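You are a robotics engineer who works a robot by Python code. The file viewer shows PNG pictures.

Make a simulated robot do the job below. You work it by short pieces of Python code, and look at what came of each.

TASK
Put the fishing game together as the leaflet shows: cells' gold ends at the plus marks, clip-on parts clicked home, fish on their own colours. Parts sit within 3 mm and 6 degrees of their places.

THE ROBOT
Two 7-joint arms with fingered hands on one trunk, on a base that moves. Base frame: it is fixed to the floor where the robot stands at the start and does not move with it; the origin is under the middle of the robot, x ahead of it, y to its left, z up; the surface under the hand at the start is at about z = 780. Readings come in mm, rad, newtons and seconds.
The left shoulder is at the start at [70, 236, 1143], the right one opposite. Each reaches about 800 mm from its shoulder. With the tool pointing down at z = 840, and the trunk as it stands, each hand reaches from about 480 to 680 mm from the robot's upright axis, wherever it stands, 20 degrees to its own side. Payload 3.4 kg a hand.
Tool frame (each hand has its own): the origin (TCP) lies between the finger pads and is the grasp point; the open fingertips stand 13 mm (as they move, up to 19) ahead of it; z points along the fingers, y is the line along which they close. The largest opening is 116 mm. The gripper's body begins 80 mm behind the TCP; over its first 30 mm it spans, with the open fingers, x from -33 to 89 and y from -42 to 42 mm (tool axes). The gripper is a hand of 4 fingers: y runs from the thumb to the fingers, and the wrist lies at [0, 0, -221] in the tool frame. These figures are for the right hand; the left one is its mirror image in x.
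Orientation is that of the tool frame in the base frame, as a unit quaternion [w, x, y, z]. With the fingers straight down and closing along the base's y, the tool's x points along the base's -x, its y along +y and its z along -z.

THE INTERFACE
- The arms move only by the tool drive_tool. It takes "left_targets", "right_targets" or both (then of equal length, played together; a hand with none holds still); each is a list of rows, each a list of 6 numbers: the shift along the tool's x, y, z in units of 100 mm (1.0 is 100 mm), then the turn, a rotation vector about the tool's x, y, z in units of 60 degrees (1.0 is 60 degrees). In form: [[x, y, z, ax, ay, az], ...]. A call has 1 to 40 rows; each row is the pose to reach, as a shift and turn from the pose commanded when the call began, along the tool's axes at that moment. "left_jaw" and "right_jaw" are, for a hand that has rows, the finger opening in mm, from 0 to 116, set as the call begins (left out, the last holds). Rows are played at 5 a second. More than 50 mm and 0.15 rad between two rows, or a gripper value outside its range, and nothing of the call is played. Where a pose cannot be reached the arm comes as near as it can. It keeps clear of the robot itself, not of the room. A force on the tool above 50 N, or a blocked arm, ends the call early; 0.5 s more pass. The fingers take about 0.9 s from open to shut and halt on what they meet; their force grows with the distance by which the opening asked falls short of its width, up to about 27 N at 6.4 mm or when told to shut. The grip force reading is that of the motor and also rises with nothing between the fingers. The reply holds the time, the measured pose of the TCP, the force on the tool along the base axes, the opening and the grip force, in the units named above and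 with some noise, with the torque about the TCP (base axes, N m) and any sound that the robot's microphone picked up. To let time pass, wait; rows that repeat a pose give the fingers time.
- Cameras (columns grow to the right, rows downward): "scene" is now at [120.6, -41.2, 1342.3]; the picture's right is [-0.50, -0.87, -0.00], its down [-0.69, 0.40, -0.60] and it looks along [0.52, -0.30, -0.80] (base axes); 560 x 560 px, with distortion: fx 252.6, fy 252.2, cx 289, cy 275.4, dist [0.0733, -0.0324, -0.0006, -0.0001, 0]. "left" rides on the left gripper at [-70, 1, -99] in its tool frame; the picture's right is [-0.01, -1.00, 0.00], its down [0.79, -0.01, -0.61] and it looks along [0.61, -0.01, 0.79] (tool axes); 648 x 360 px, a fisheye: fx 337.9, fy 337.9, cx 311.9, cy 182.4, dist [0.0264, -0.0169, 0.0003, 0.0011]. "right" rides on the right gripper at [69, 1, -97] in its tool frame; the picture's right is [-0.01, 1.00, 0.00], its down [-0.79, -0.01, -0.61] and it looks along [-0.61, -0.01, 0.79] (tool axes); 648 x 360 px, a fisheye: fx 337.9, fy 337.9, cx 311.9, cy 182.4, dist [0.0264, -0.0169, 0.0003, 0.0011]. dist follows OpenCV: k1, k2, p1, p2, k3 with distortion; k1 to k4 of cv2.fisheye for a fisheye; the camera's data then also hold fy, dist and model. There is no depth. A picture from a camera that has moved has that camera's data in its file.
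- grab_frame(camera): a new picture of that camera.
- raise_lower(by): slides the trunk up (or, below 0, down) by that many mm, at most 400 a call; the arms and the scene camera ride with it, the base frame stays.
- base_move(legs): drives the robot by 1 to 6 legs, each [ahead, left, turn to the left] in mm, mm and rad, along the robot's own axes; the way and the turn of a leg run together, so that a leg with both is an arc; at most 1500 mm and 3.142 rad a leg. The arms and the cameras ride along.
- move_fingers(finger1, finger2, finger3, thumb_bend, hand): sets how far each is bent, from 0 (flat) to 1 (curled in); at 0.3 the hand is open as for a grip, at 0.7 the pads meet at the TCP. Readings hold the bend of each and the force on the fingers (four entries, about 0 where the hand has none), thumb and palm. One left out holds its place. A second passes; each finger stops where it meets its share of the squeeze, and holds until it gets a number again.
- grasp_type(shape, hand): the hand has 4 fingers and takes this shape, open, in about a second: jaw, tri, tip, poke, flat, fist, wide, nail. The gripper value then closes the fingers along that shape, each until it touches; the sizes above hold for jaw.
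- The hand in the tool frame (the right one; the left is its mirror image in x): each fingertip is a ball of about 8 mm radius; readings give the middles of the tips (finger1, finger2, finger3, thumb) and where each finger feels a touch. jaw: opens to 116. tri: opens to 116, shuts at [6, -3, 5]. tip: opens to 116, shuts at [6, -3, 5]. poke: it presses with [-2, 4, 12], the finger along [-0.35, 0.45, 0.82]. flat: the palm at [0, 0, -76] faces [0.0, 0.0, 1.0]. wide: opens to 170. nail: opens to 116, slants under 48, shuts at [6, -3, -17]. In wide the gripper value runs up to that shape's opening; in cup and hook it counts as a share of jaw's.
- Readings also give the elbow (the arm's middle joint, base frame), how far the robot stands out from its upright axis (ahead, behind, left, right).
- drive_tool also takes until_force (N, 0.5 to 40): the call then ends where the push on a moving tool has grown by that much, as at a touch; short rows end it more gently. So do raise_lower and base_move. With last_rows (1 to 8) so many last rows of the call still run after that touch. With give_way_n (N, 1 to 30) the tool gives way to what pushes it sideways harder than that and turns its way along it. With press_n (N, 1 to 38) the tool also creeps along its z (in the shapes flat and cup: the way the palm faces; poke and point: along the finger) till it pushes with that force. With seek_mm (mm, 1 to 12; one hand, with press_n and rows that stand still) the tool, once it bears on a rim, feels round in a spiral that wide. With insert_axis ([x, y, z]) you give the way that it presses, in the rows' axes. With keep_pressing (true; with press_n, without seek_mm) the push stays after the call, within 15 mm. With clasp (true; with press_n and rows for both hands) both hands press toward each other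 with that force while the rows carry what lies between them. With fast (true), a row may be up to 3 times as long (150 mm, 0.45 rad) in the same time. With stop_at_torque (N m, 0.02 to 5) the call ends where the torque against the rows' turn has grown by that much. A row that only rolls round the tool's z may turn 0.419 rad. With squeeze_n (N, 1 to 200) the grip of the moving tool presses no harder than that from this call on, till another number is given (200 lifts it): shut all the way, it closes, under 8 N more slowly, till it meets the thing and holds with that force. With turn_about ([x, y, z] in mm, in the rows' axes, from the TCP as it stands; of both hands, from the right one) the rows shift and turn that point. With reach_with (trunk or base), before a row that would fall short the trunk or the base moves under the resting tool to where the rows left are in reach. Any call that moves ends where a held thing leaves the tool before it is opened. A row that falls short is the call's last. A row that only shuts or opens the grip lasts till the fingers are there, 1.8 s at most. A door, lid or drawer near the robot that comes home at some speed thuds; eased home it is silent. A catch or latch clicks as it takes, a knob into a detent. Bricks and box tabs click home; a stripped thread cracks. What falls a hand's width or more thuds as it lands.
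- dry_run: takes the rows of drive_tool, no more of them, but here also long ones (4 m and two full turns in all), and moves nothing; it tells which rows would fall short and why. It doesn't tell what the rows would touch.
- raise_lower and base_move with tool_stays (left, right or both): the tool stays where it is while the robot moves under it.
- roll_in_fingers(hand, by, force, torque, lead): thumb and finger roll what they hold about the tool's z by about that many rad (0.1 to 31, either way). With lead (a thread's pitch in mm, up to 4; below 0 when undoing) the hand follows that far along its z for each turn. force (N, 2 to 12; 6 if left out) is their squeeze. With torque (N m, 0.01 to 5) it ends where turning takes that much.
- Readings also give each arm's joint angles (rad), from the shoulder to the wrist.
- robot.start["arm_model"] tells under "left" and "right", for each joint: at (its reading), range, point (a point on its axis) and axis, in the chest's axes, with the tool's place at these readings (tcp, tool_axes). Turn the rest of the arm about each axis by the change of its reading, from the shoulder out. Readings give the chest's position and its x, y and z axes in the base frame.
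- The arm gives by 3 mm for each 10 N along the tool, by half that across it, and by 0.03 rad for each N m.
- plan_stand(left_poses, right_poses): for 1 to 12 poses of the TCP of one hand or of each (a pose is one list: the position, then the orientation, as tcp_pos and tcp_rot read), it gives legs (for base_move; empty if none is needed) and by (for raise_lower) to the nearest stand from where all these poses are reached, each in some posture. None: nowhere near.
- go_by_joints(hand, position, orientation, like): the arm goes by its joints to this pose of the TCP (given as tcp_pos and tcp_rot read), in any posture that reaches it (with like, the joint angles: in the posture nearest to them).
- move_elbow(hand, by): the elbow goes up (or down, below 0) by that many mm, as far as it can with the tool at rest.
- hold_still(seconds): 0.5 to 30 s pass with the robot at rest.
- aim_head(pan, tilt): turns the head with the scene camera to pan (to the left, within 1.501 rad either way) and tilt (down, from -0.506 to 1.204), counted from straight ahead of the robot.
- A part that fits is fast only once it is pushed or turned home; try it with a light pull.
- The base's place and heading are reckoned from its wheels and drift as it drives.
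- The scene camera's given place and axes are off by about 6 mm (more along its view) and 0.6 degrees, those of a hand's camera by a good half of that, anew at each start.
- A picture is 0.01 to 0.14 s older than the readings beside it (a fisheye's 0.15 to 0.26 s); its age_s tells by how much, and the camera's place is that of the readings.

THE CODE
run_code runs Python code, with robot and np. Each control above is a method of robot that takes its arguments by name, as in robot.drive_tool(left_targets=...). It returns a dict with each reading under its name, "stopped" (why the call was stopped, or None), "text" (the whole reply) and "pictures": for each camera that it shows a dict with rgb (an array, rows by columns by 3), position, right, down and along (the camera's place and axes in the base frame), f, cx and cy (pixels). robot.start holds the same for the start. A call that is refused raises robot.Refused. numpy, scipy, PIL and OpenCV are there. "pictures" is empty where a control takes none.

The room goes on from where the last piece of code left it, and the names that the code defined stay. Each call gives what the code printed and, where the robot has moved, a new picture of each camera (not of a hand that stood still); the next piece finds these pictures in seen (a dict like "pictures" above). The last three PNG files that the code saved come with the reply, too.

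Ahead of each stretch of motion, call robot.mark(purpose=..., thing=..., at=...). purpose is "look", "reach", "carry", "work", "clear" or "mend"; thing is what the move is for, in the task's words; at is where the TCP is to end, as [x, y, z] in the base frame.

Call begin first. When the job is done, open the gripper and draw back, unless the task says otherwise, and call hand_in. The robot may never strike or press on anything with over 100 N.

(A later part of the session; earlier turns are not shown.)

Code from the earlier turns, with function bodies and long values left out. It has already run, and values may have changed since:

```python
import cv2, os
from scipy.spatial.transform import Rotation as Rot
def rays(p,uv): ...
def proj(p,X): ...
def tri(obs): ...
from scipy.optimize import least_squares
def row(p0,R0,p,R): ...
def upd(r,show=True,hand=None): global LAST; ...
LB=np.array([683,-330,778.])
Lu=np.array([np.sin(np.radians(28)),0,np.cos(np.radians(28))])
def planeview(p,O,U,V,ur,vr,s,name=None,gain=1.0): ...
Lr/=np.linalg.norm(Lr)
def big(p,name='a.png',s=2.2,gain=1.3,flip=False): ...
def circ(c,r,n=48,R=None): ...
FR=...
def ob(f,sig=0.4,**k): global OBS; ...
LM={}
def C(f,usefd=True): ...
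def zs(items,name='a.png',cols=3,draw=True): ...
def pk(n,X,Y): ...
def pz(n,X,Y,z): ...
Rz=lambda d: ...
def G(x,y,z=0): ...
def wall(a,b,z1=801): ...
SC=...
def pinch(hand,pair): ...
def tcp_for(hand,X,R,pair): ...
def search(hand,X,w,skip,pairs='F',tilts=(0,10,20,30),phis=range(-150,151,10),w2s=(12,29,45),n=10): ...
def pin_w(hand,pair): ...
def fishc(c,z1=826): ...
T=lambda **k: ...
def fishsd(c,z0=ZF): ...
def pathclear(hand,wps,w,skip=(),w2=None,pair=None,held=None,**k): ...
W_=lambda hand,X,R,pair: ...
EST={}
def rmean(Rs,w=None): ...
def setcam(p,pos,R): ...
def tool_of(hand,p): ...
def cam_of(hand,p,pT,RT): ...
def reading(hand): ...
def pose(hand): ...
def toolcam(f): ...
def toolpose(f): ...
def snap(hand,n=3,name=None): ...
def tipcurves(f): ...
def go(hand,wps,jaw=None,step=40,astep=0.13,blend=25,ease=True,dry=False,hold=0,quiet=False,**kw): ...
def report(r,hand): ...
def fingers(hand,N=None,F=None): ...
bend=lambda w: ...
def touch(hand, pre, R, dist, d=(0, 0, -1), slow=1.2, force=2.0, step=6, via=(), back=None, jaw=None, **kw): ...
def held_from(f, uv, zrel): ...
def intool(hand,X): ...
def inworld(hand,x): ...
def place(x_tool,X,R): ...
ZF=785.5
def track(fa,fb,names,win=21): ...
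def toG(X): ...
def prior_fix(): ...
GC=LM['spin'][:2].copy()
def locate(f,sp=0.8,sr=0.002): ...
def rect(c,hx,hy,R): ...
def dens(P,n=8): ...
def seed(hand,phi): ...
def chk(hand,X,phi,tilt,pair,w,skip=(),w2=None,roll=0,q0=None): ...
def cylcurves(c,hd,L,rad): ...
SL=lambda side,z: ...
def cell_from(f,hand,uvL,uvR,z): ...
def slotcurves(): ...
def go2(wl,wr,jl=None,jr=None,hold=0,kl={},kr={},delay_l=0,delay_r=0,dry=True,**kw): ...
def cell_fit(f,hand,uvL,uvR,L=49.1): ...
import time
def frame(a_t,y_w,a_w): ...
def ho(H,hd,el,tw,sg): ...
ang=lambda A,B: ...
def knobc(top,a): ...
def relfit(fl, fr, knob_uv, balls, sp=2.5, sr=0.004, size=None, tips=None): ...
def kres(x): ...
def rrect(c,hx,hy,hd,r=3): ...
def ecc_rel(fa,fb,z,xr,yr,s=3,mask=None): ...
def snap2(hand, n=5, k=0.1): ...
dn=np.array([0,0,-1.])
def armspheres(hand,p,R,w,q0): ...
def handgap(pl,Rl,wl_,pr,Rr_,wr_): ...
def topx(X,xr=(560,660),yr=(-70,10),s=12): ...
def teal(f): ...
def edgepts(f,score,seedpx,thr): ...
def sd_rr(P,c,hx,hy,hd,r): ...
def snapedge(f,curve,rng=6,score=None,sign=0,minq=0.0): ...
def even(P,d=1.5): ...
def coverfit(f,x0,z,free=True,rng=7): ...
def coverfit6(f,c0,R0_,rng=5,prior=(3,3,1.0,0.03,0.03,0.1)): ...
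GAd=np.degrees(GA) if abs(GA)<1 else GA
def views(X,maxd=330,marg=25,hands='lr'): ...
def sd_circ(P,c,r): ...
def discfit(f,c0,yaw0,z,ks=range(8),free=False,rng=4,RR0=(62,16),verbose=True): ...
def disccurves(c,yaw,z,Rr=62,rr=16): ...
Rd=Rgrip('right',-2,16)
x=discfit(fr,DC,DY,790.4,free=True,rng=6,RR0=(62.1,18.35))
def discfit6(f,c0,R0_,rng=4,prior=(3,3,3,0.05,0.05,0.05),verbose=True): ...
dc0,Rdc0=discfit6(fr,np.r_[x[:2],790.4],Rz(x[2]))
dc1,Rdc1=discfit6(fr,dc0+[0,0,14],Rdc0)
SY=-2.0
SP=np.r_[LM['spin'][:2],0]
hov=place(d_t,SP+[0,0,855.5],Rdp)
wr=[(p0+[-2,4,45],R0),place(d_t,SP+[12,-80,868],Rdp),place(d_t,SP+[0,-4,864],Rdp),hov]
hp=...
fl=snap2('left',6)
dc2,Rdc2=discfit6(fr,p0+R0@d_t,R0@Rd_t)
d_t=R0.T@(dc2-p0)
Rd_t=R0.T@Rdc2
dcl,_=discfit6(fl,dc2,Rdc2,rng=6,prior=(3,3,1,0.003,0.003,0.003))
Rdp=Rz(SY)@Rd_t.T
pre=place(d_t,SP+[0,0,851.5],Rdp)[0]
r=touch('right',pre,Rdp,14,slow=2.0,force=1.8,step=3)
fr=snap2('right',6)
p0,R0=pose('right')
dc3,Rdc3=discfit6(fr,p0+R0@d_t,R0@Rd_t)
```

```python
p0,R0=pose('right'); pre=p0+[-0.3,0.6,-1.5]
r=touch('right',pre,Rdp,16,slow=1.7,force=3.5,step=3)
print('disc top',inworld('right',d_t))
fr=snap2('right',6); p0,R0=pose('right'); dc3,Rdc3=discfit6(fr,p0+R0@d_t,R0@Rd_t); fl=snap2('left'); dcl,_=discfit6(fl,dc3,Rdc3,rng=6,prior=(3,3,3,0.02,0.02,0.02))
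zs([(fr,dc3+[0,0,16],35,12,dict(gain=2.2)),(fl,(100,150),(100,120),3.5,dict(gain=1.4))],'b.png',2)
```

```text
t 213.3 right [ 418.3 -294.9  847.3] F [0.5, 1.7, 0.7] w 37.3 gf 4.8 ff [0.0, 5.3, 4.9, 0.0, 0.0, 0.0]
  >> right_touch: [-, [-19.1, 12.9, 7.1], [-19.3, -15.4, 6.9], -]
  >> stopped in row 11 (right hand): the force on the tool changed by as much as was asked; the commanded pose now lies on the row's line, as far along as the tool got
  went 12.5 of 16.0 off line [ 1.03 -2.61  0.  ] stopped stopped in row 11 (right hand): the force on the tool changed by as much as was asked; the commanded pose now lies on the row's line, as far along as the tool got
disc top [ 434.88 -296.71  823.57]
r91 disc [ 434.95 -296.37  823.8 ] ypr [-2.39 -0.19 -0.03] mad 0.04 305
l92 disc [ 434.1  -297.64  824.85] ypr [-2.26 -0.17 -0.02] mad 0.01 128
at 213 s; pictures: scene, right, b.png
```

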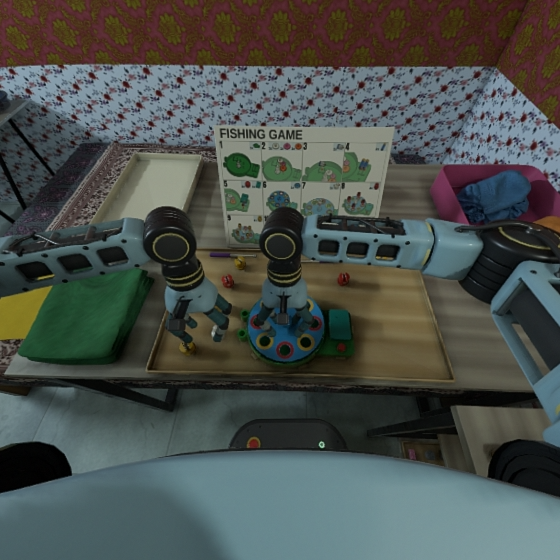

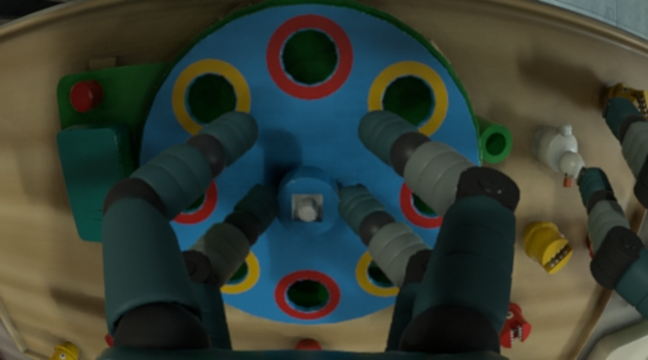

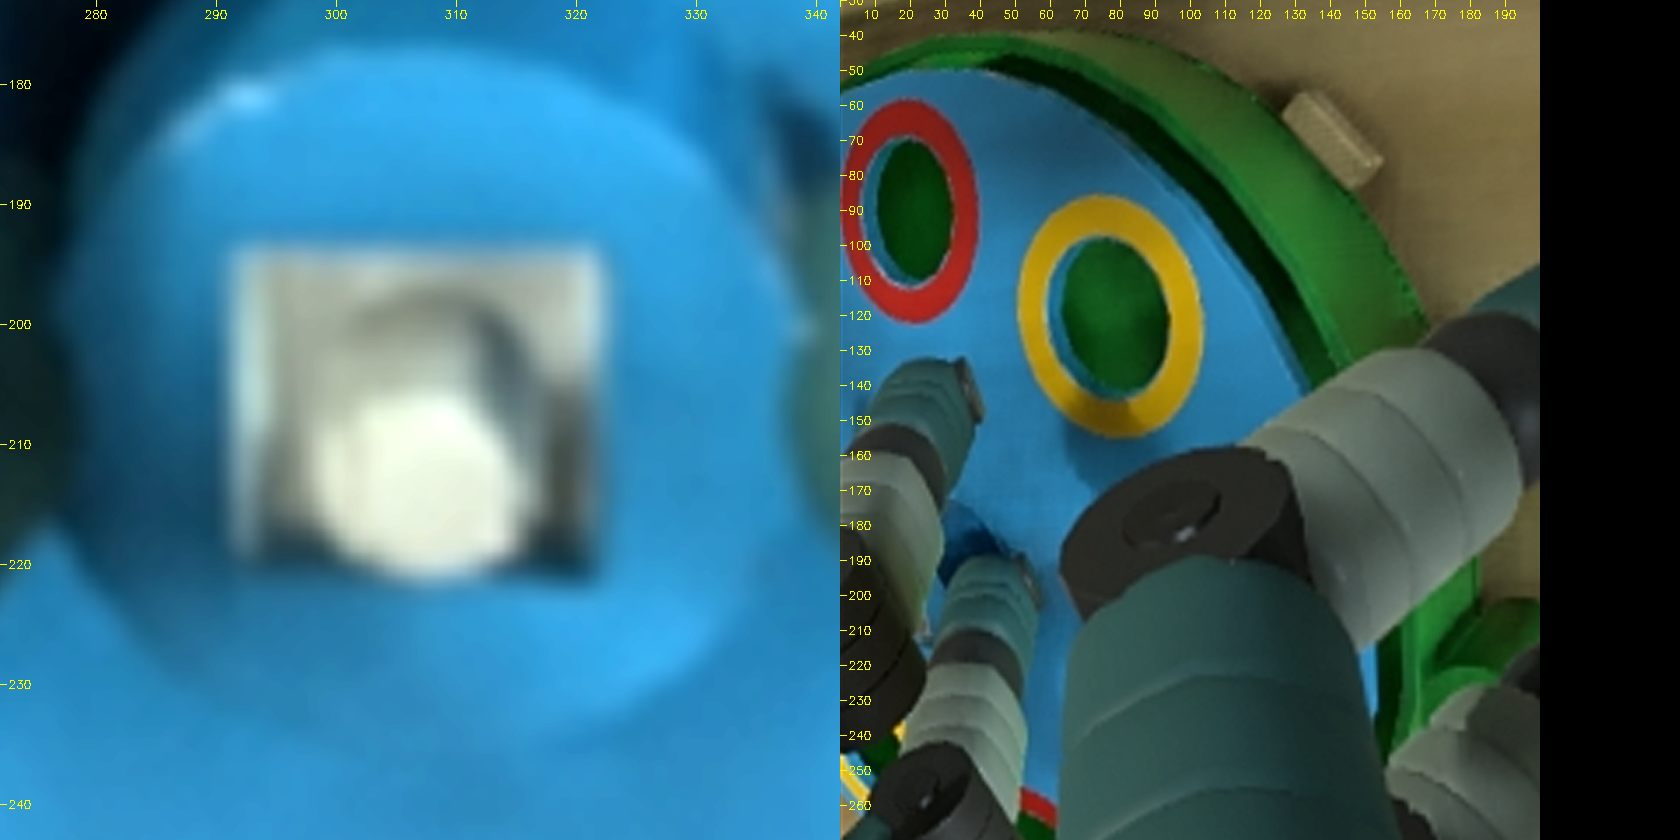

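```python
p0,R0=pose('right'); p0=np.array([pre[0],pre[1],p0[2]]); EST['right']=(p0,Rdp)
robot.mark(purpose='work',thing='disc (press home)',at=[float(v) for v in p0-[0,0,2]])
r=touch('right',p0,Rdp,8,slow=1.0,force=9)
print('disc top',inworld('right',d_t), r['right_fingertips'])
fr=snap2('right',6); p0,R0=pose('right'); dc3,Rdc3=discfit6(fr,p0+R0@d_t,R0@Rd_t); fl=snap2('left'); dcl,_=discfit6(fl,dc3,Rdc3,rng=6,prior=(3,3,3,0.02,0.02,0.02))
zs([(fr,dc3+[0,0,16],35,12,dict(gain=2.2)),(fl,(100,150),(100,120),3.5,dict(gain=1.4))],'b.png',2)
```

```text
t 215.3 right [ 416.7 -294.4  846.8] F [-0.5, -0.1, 2.5] w 37.3 gf 5.6 ff [0.1, 5.5, 5.5, 0.0, 0.0, 0.0]
  >> right_touch: [-, [-19.0, 13.2, 7.4], [-18.8, -14.8, 6.9], -]
  >> stopped in row 7 (right hand): the force on the tool changed by as much as was asked; the commanded pose now lies on the row's line, as far along as the tool got
  went 0.5 of 8.0 off line [-0.57 -2.11  0.  ] stopped stopped in row 7 (right hand): the force on the tool changed by as much as was asked; the commanded pose now lies on the row's line, as far along as the tool got
disc top [ 433.73 -294.64  823.09] [[18.8, 25.5, 3.8], [-18.8, 19.5, 6.4], [-19.1, -19.6, 8.2], [19.2, -25.7, 3.9]]
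r93 disc [ 434.18 -294.85  824.89] ypr [-2.25 -0.19 -0.01] mad 0.04 305
l94 disc [ 434.06 -297.34  824.97] ypr [-2.15 -0.14 -0.01] mad 0.05 128
at 215 s; pictures: scene, b.png
```

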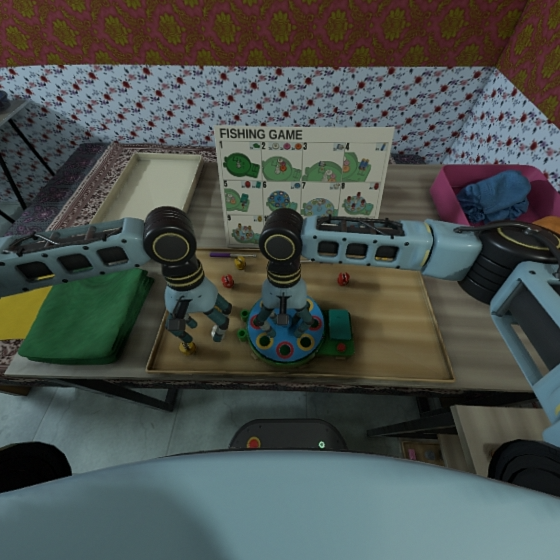

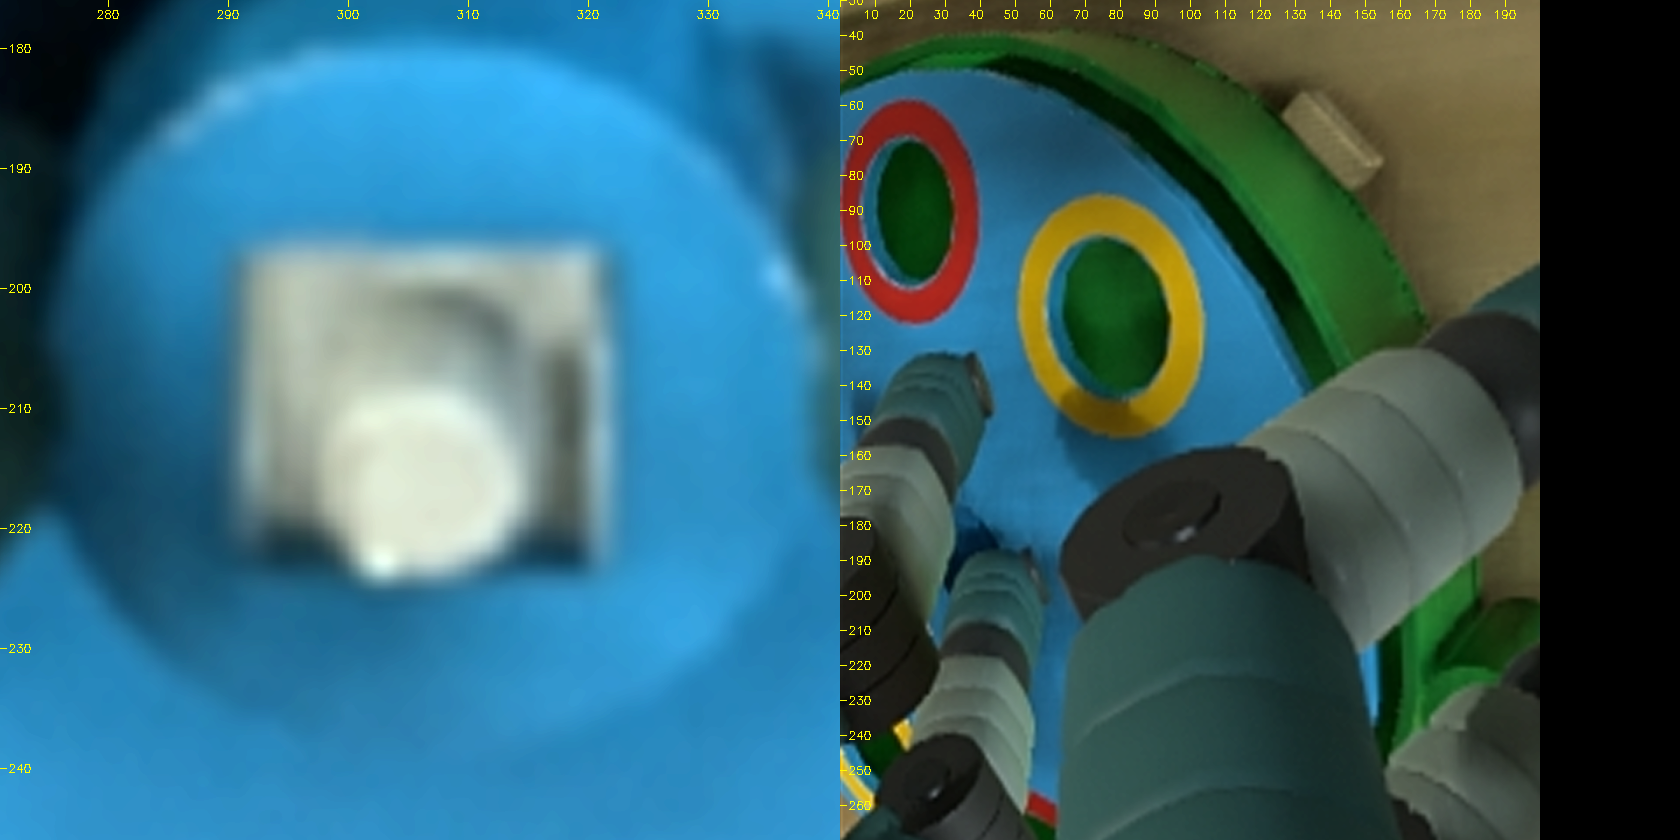

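```python
its=[]
for f_ in ('r58','r60','l86','r67'):
    its.append((f_,SP+[0,0,828],int(338*26/np.linalg.norm(C(f_)['position']-(SP+[0,0,828]))),1,dict(gain=1.2)))
its=[(a,b,c,330/c,d) for a,b,c,_,d in its]
hubc=dc3+[0,0,16.3]
its+=[(fr,hubc,22,15,dict(gain=2.0,curves=[dens(rect(hubc,6,6,Rdc3)),circ(hubc+[0,0,5],3.6),circ(hubc-[0,0,3.3],4.2)])),('r85',dc0+[0,0,16.3],22,15,dict(gain=2.4,curves=[dens(rect(dc0+[0,0,16.3],6,6,Rdc0)),dens(rect(dc0+[0,0,-4.9],6,6,Rdc0))]))]
zs(its,'a.png',3)
im=planeview(C('LA'),LB,Lr,Lu,(0,110),(5,160),12,'b.png',1.2)
```

```text
at 215 s; pictures: a.png, b.png
```

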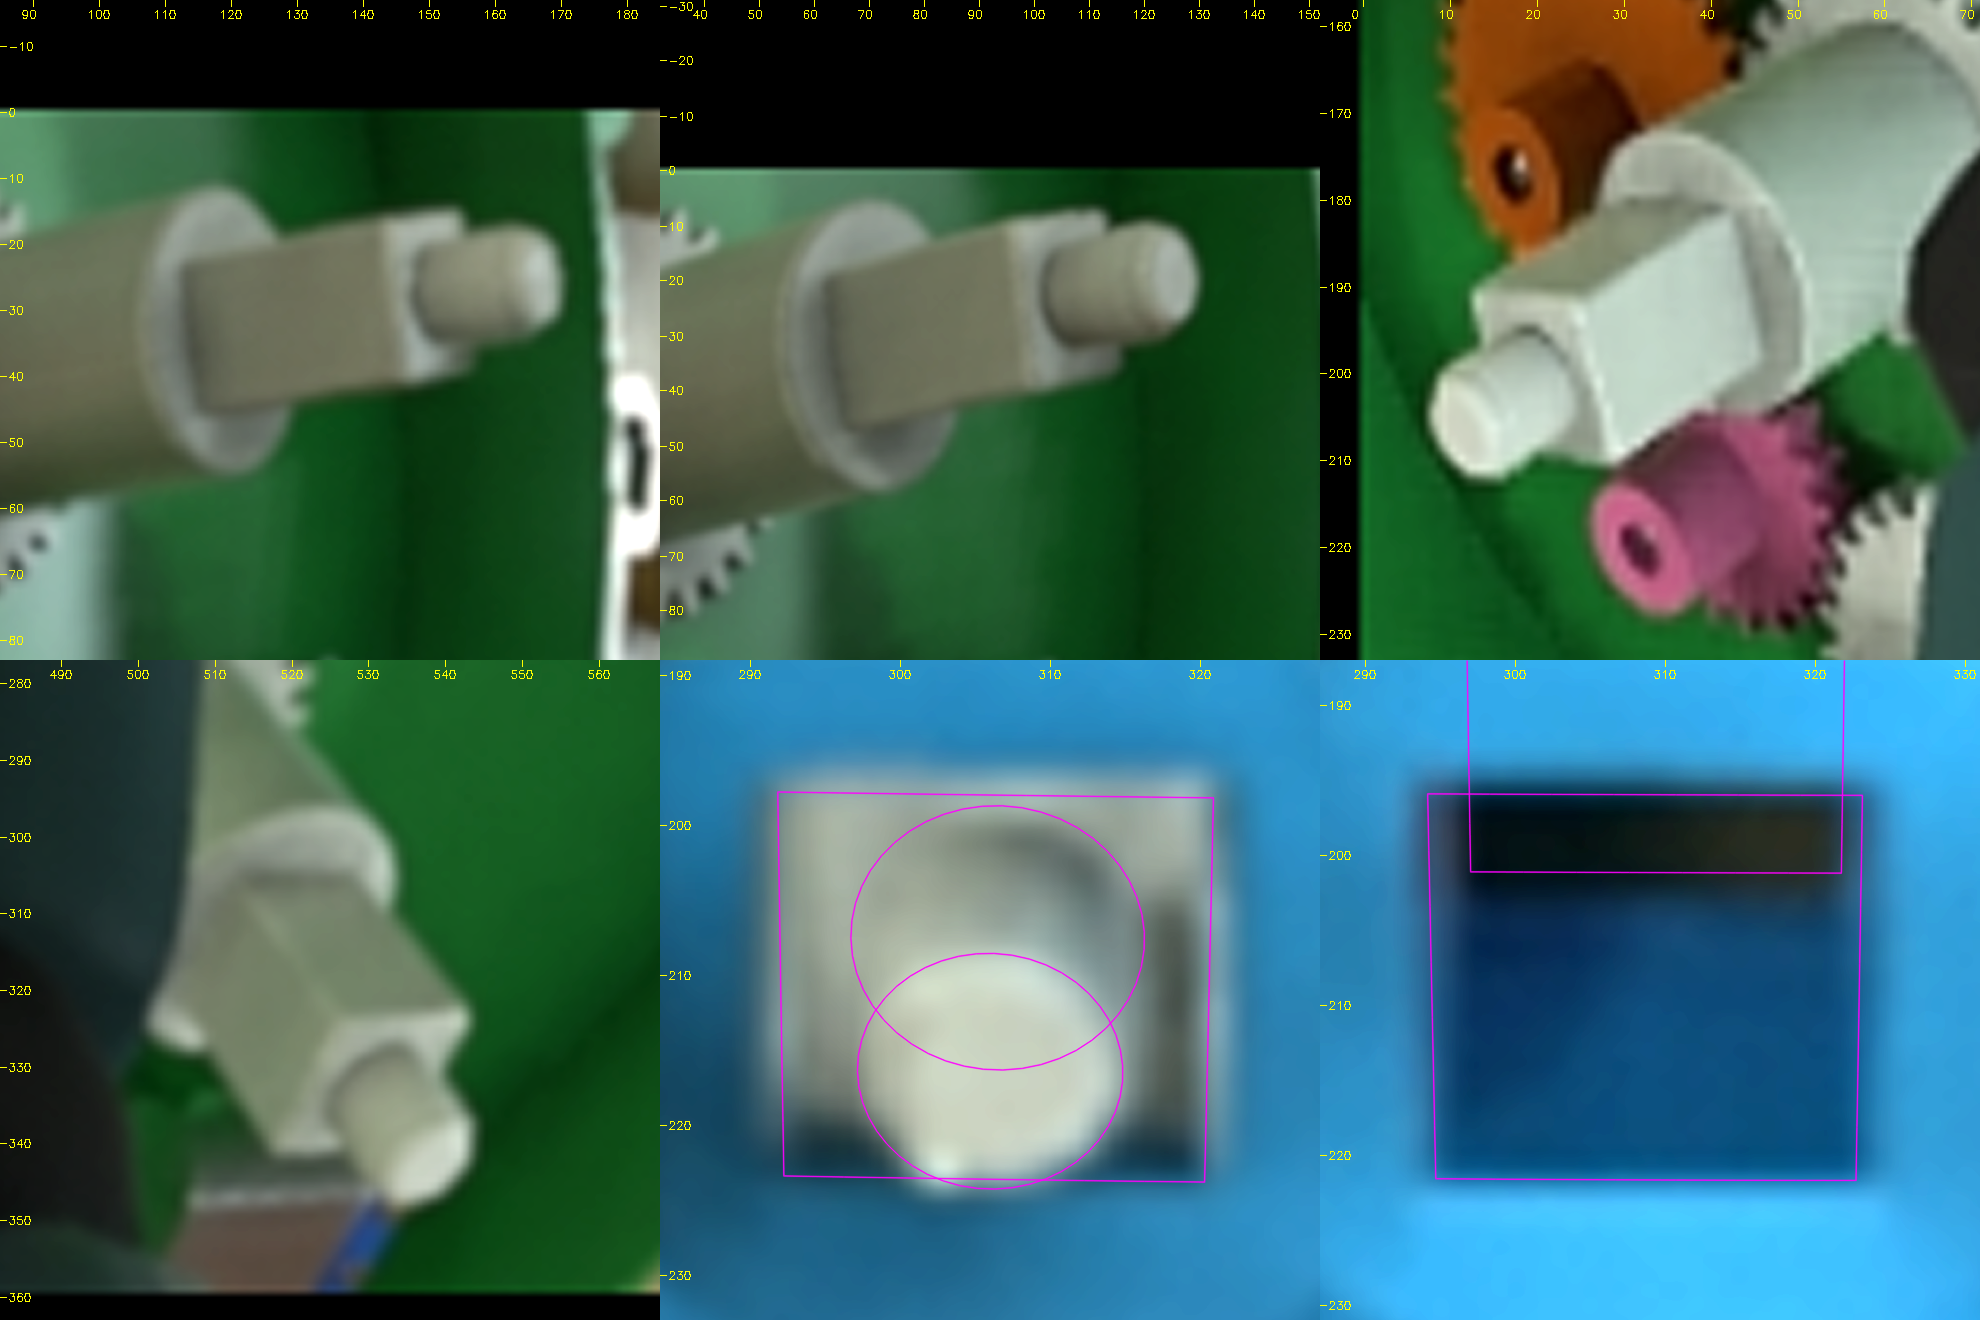

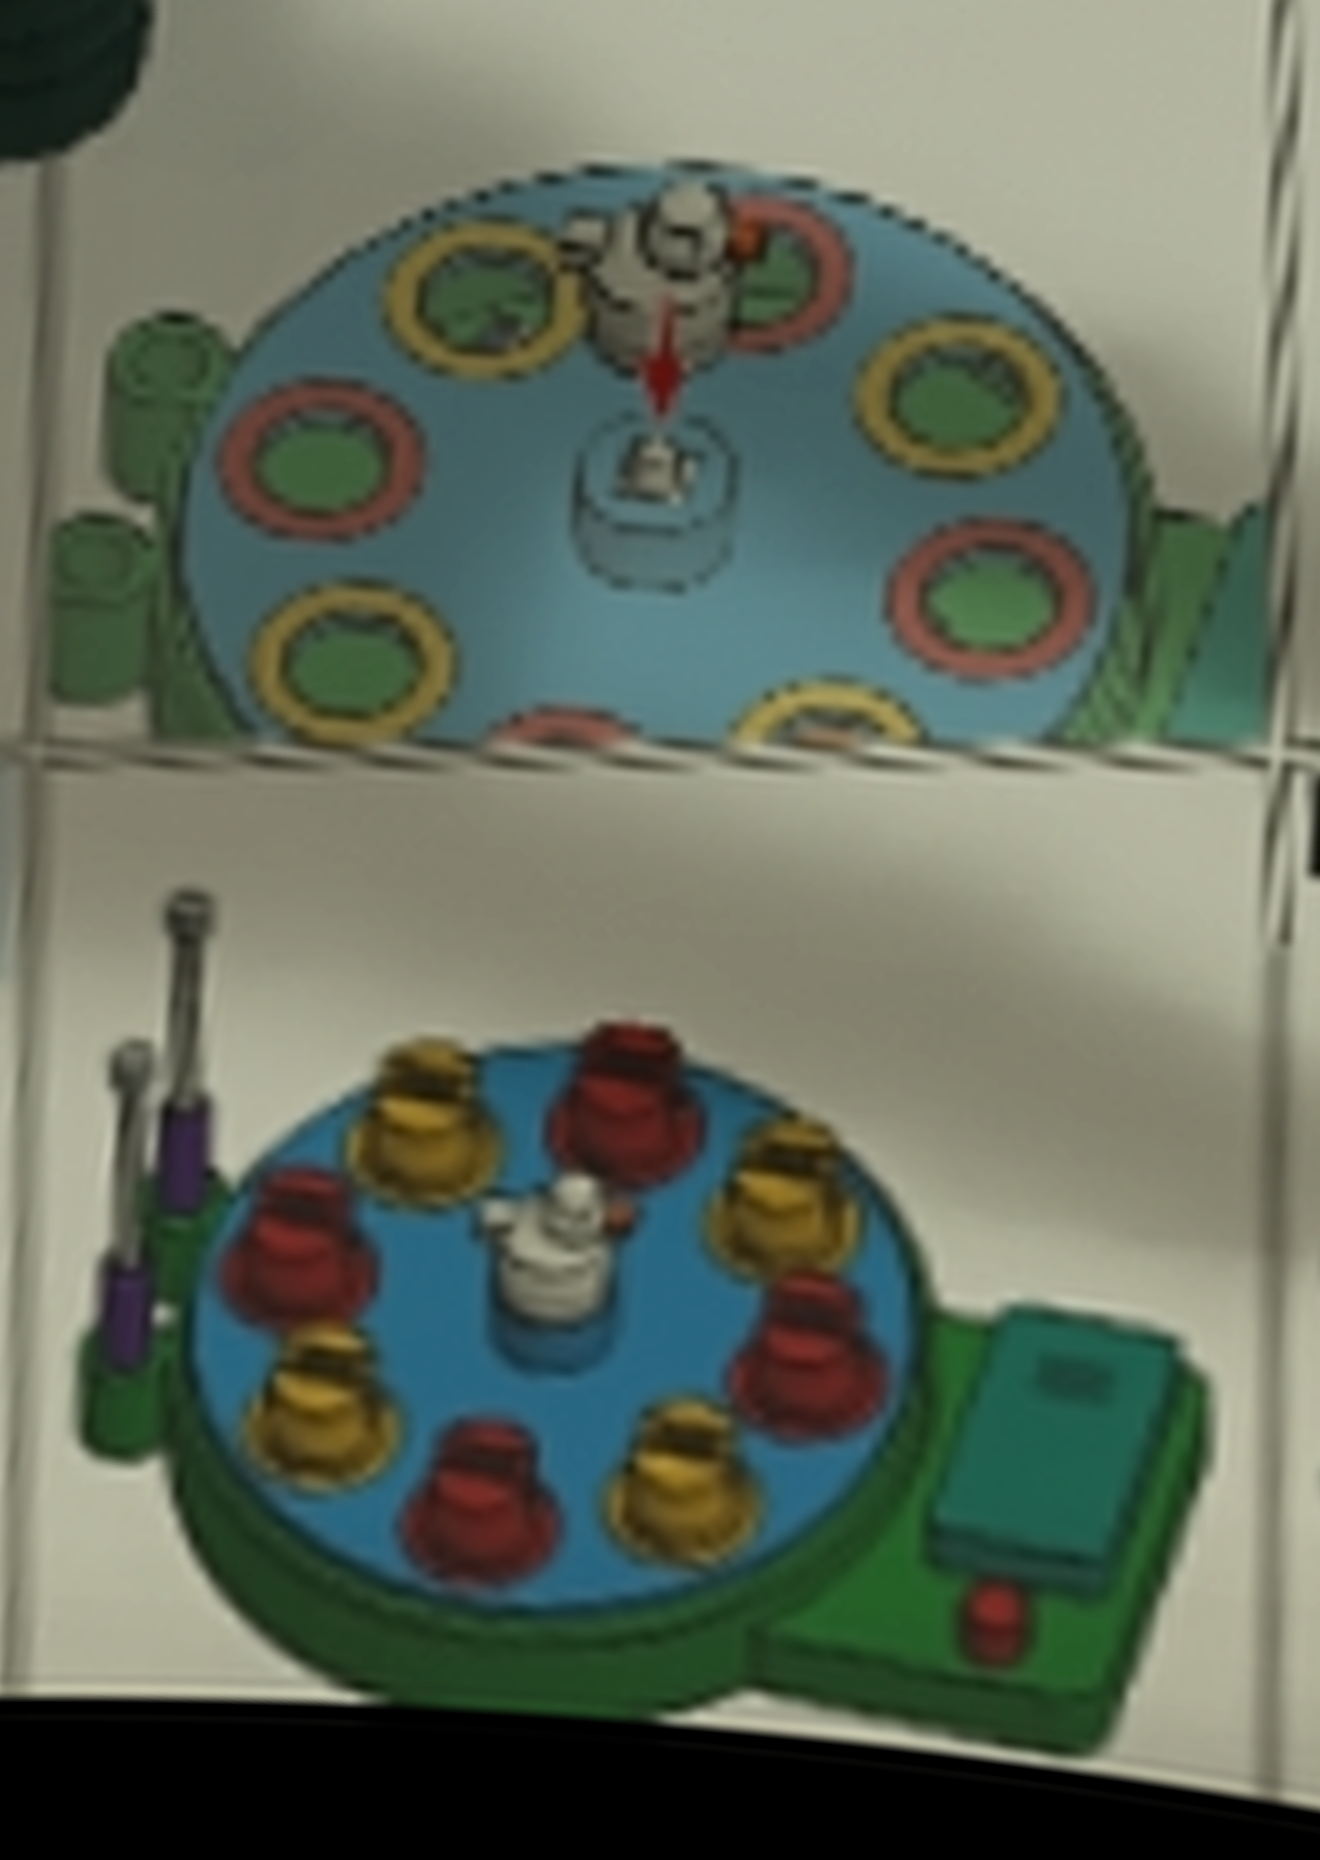

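```python
FISH={'yA':(386.5,-83.7,36),'rA':(497.7,-64.4,11),'yB':(486,-136.4,-43),'rB':(556.5,-146,0),'yC':(614.5,-172,0),'rC':(583.5,-301,0),'rD':(561.5,-443,0),'yD':(624.5,-550,0)}
prof=[(10.5,0),(10.5,11.5),(14.5,11.5),(14.5,14.5),(12.5,14.5),(12.5,33),(12.5,37.5)]
def fishcurves(c,z0=ZF,pr=None): return [circ([c[0],c[1],z0+h],r_) for r_,h in (pr or prof)]
sel=[('yC','l53'),('yB','l53'),('rA','l75'),('rD','l80'),('rC','l51'),('yB','l89'),('yD','l57'),('rA','l53')]
its=[];its2=[]
for n,f_ in sel:
    if f_ not in FR: f_='l76'
    X=np.array([*FISH[n][:2],805]); D=np.linalg.norm(C(f_)['position']-X); h=int(338*30/D)
    its.append((f_,X,h,235/h,dict(gain=1.4,curves=fishcurves(FISH[n])))); its2.append((f_,X,h,235/h,dict(gain=1.5)))
zs(its,'a.png',4); zs(its2,'b.png',4)
```

```text
at 215 s; pictures: a.png, b.png
```

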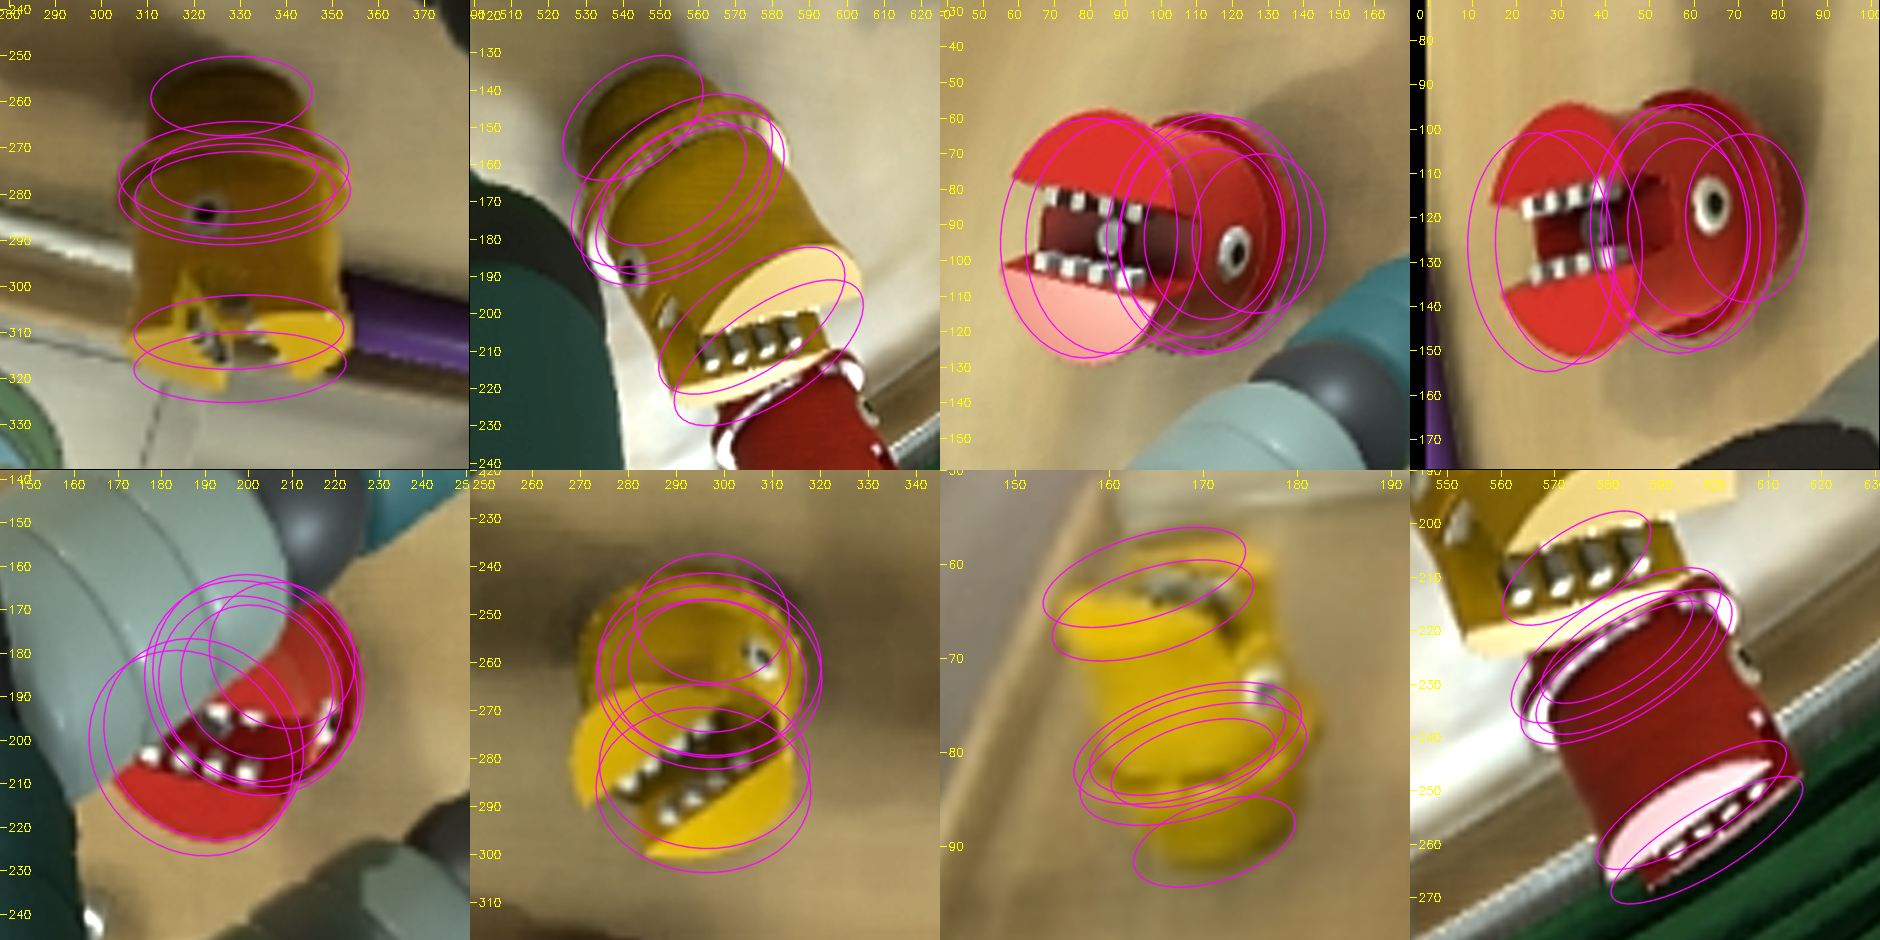

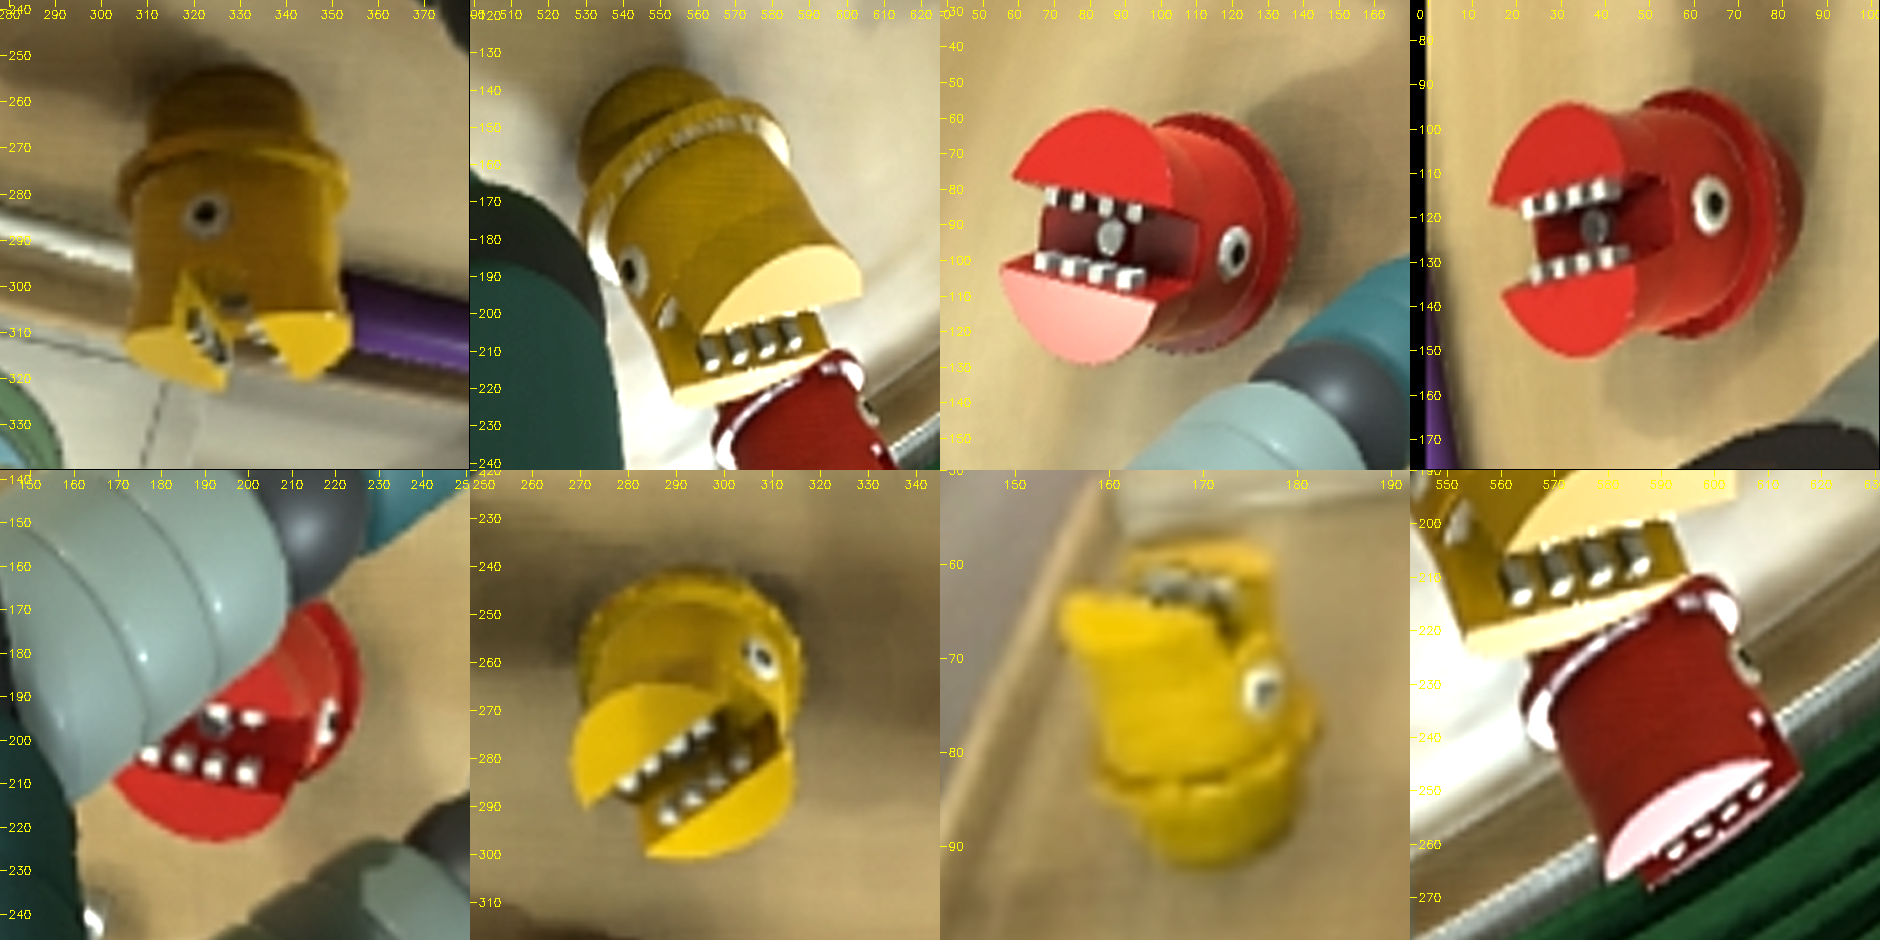

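```python
def T2(A,B): return tri([(C(pk('b',*A)[0]),pk('b',*A)[1]),(C(pk('b',*B)[0]),pk('b',*B)[1])])
Q=[T2((585,808),(703,332)),T2((725,700),(862,292)),T2((645,856),(676,405)),T2((785,757),(830,352))]
for q in Q: print(q)
for nm,pts in (('rA',[(1012,178),(1170,208),(1000,270),(1157,300),(1105,110),(1090,365)]),('rD',[(1491,205),(1627,170),(1501,296),(1637,263),(1570,102),(1582,357)]),('yB',[(585,808),(725,700),(645,856),(785,757)])):
    P=np.array([pz('b',*p,821.5) for p in pts]); c=P[:4].mean(0); d=(P[1]-P[0]+P[3]-P[2])/2; hd=np.degrees(np.arctan2(d[1],d[0]))
    print(nm,c,hd%180,((P-c)@Rz(hd))[:,:2].round(1).tolist())
```

```text
(array([ 489.29, -150.27,  822.65]), [0.03, 0.03])
(array([ 473.23, -133.99,  822.2 ]), [0.18, 0.18])
(array([ 496.46, -143.12,  823.79]), [0.75, 0.75])
(array([ 480.57, -127.02,  822.73]), [0.0, 0.0])
rA [496.17 -65.01 821.5 ] 12.267139378115981 [[-11.5, 5.1], [11.5, 4.8], [-11.5, -5.1], [11.5, -4.8], [0.6, 13.7], [3.5, -13.1]]
rD [ 558.8  -444.47  821.5 ] 1.724589972497057 [[-11.4, 5.0], [11.7, 4.7], [-11.7, -5.0], [11.5, -4.7], [3.9, 13.2], [0.6, -13.1]]
yB [ 485.68 -138.69  821.5 ] 134.92716159013435 [[-11.5, 5.1], [11.9, 5.3], [-11.6, -5.1], [11.2, -5.3]]
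at 215 s; pictures: none, as the robot has not moved
```

```python
def jawD():
    out=[]
    for s in (1,-1):
        t0=np.arcsin(3.9/12.2); t=np.linspace(t0,np.pi-t0,26); arc=np.c_[12.2*np.cos(t),1.1+12.2*np.sin(t)]
        ch=np.c_[np.linspace(-11.2,11.2,16),np.full(16,5.0)]
        for Q in (arc,ch): out.append(np.c_[Q[:,0],s*Q[:,1],37.0-(Q[:,1]-5)*0.21])
    return out
JD=jawD()
def fishmodel(x,z0=ZF,Rr=None): 
    Rr=Rz(x[2]) if Rr is None else Rr
    return [np.array([x[0],x[1],z0])+Q@Rr.T for Q in JD]
GM={}
def gradimg(f):
    if f not in GM:
        im=cv2.GaussianBlur(FR[f][1]['rgb'].astype(np.float32),(0,0),0.6); im=np.sqrt(im+4)*16
        GM[f]=(cv2.Sobel(im,cv2.CV_32F,1,0,ksize=3)/8,cv2.Sobel(im,cv2.CV_32F,0,1,ksize=3)/8)
    return GM[f]
def curvescore(f,curves,cap_=14):
    gx,gy=gradimg(f); cam=C(f); tot=[]
    U=proj(cam,np.concatenate(curves)); i=0; Ns=[]
    for Q in curves:
        u=U[i:i+len(Q)]; i+=len(Q); t=np.gradient(u,axis=0); t/=np.linalg.norm(t,axis=1)[:,None]+1e-9; Ns.append(np.c_[t[:,1],-t[:,0]])
    n=np.concatenate(Ns); mx,my=U[:,0].astype(np.float32)[None],U[:,1].astype(np.float32)[None]
    g=cv2.remap(gx,mx,my,cv2.INTER_CUBIC)[0]*n[:,:1]+cv2.remap(gy,mx,my,cv2.INTER_CUBIC)[0]*n[:,1:]
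    m=np.linalg.norm(g,axis=1); return np.mean(m/(m+cap_))
from scipy.optimize import minimize
def fishfit(f,x0,z0=ZF,dr=3.5,ds=12,verbose=True):
    best=[]
    for dx in np.arange(-dr,dr+.01,0.87):
        for dy in np.arange(-dr,dr+.01,0.87):
            for s in np.arange(-ds,ds+.01,6):
                x=np.array([x0[0]+dx,x0[1]+dy,x0[2]+s]); best.append((curvescore(f,fishmodel(x,z0)),x))
    best.sort(key=lambda b:-b[0]); out=[]
    for sc,x in best[:5]:
        s=minimize(lambda y:-curvescore(f,fishmodel(y,z0)),x,method='Nelder-Mead',options=dict(initial_simplex=x+np.r_[np.zeros((1,3)),np.diag([.4,.4,2.5])],xatol=0.02,fatol=1e-4)); out.append((s.fun,s.x))
    out.sort(key=lambda o:o[0]); x=out[0][1]
    if verbose: print(f,x,'score %.2f'%-out[0][0])
    return x
def fishtile(f,x,z0=ZF,px=235,gain=1.4):
    X=np.array([x[0],x[1],z0+22]); D=np.linalg.norm(C(f)['position']-X); h=int(338*27/D)
    return (f,X,h,px/h,dict(gain=gain,curves=fishmodel(x,z0)+[circ([x[0],x[1],z0+14.3],14.9)]))
t0=time.time(); its=[]
for n,f_,ds,s0 in (('rA','l75',12,12),('rD','l80',12,2),('yB','l89',12,135),('yC','l53',90,0),('rC','l49',90,0),('rB','l89',90,0),('yA','l49',12,36),('yD','r88',90,0)):
    if f_=='l49': f_='l51' if n=='yA' else 'l56'
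    if n=='rC': f_='l51'
    x=fishfit(f_,(*FISH[n][:2],s0),ds=ds); print(n); its.append(fishtile(f_,x))
print(time.time()-t0); zs(its,'a.png',4)
```

```text
l75 [496.88 -64.69  11.61] score 0.60
rA
l80 [ 557.96 -444.59    1.42] score 0.62
rD
l89 [ 484.39 -138.94  134.84] score 0.61
yB
l53 [ 611.27 -173.98   49.54] score 0.57
yC
l51 [ 581.44 -300.69  -81.02] score 0.42
rC
l89 [ 553.18 -148.96   20.51] score 0.28
rB
l51 [388.07 -85.88  33.6 ] score 0.54
yA
r88 [ 620.54 -549.91  -37.34] score 0.52
yD
14.821147441864014
at 215 s; pictures: a.png
```

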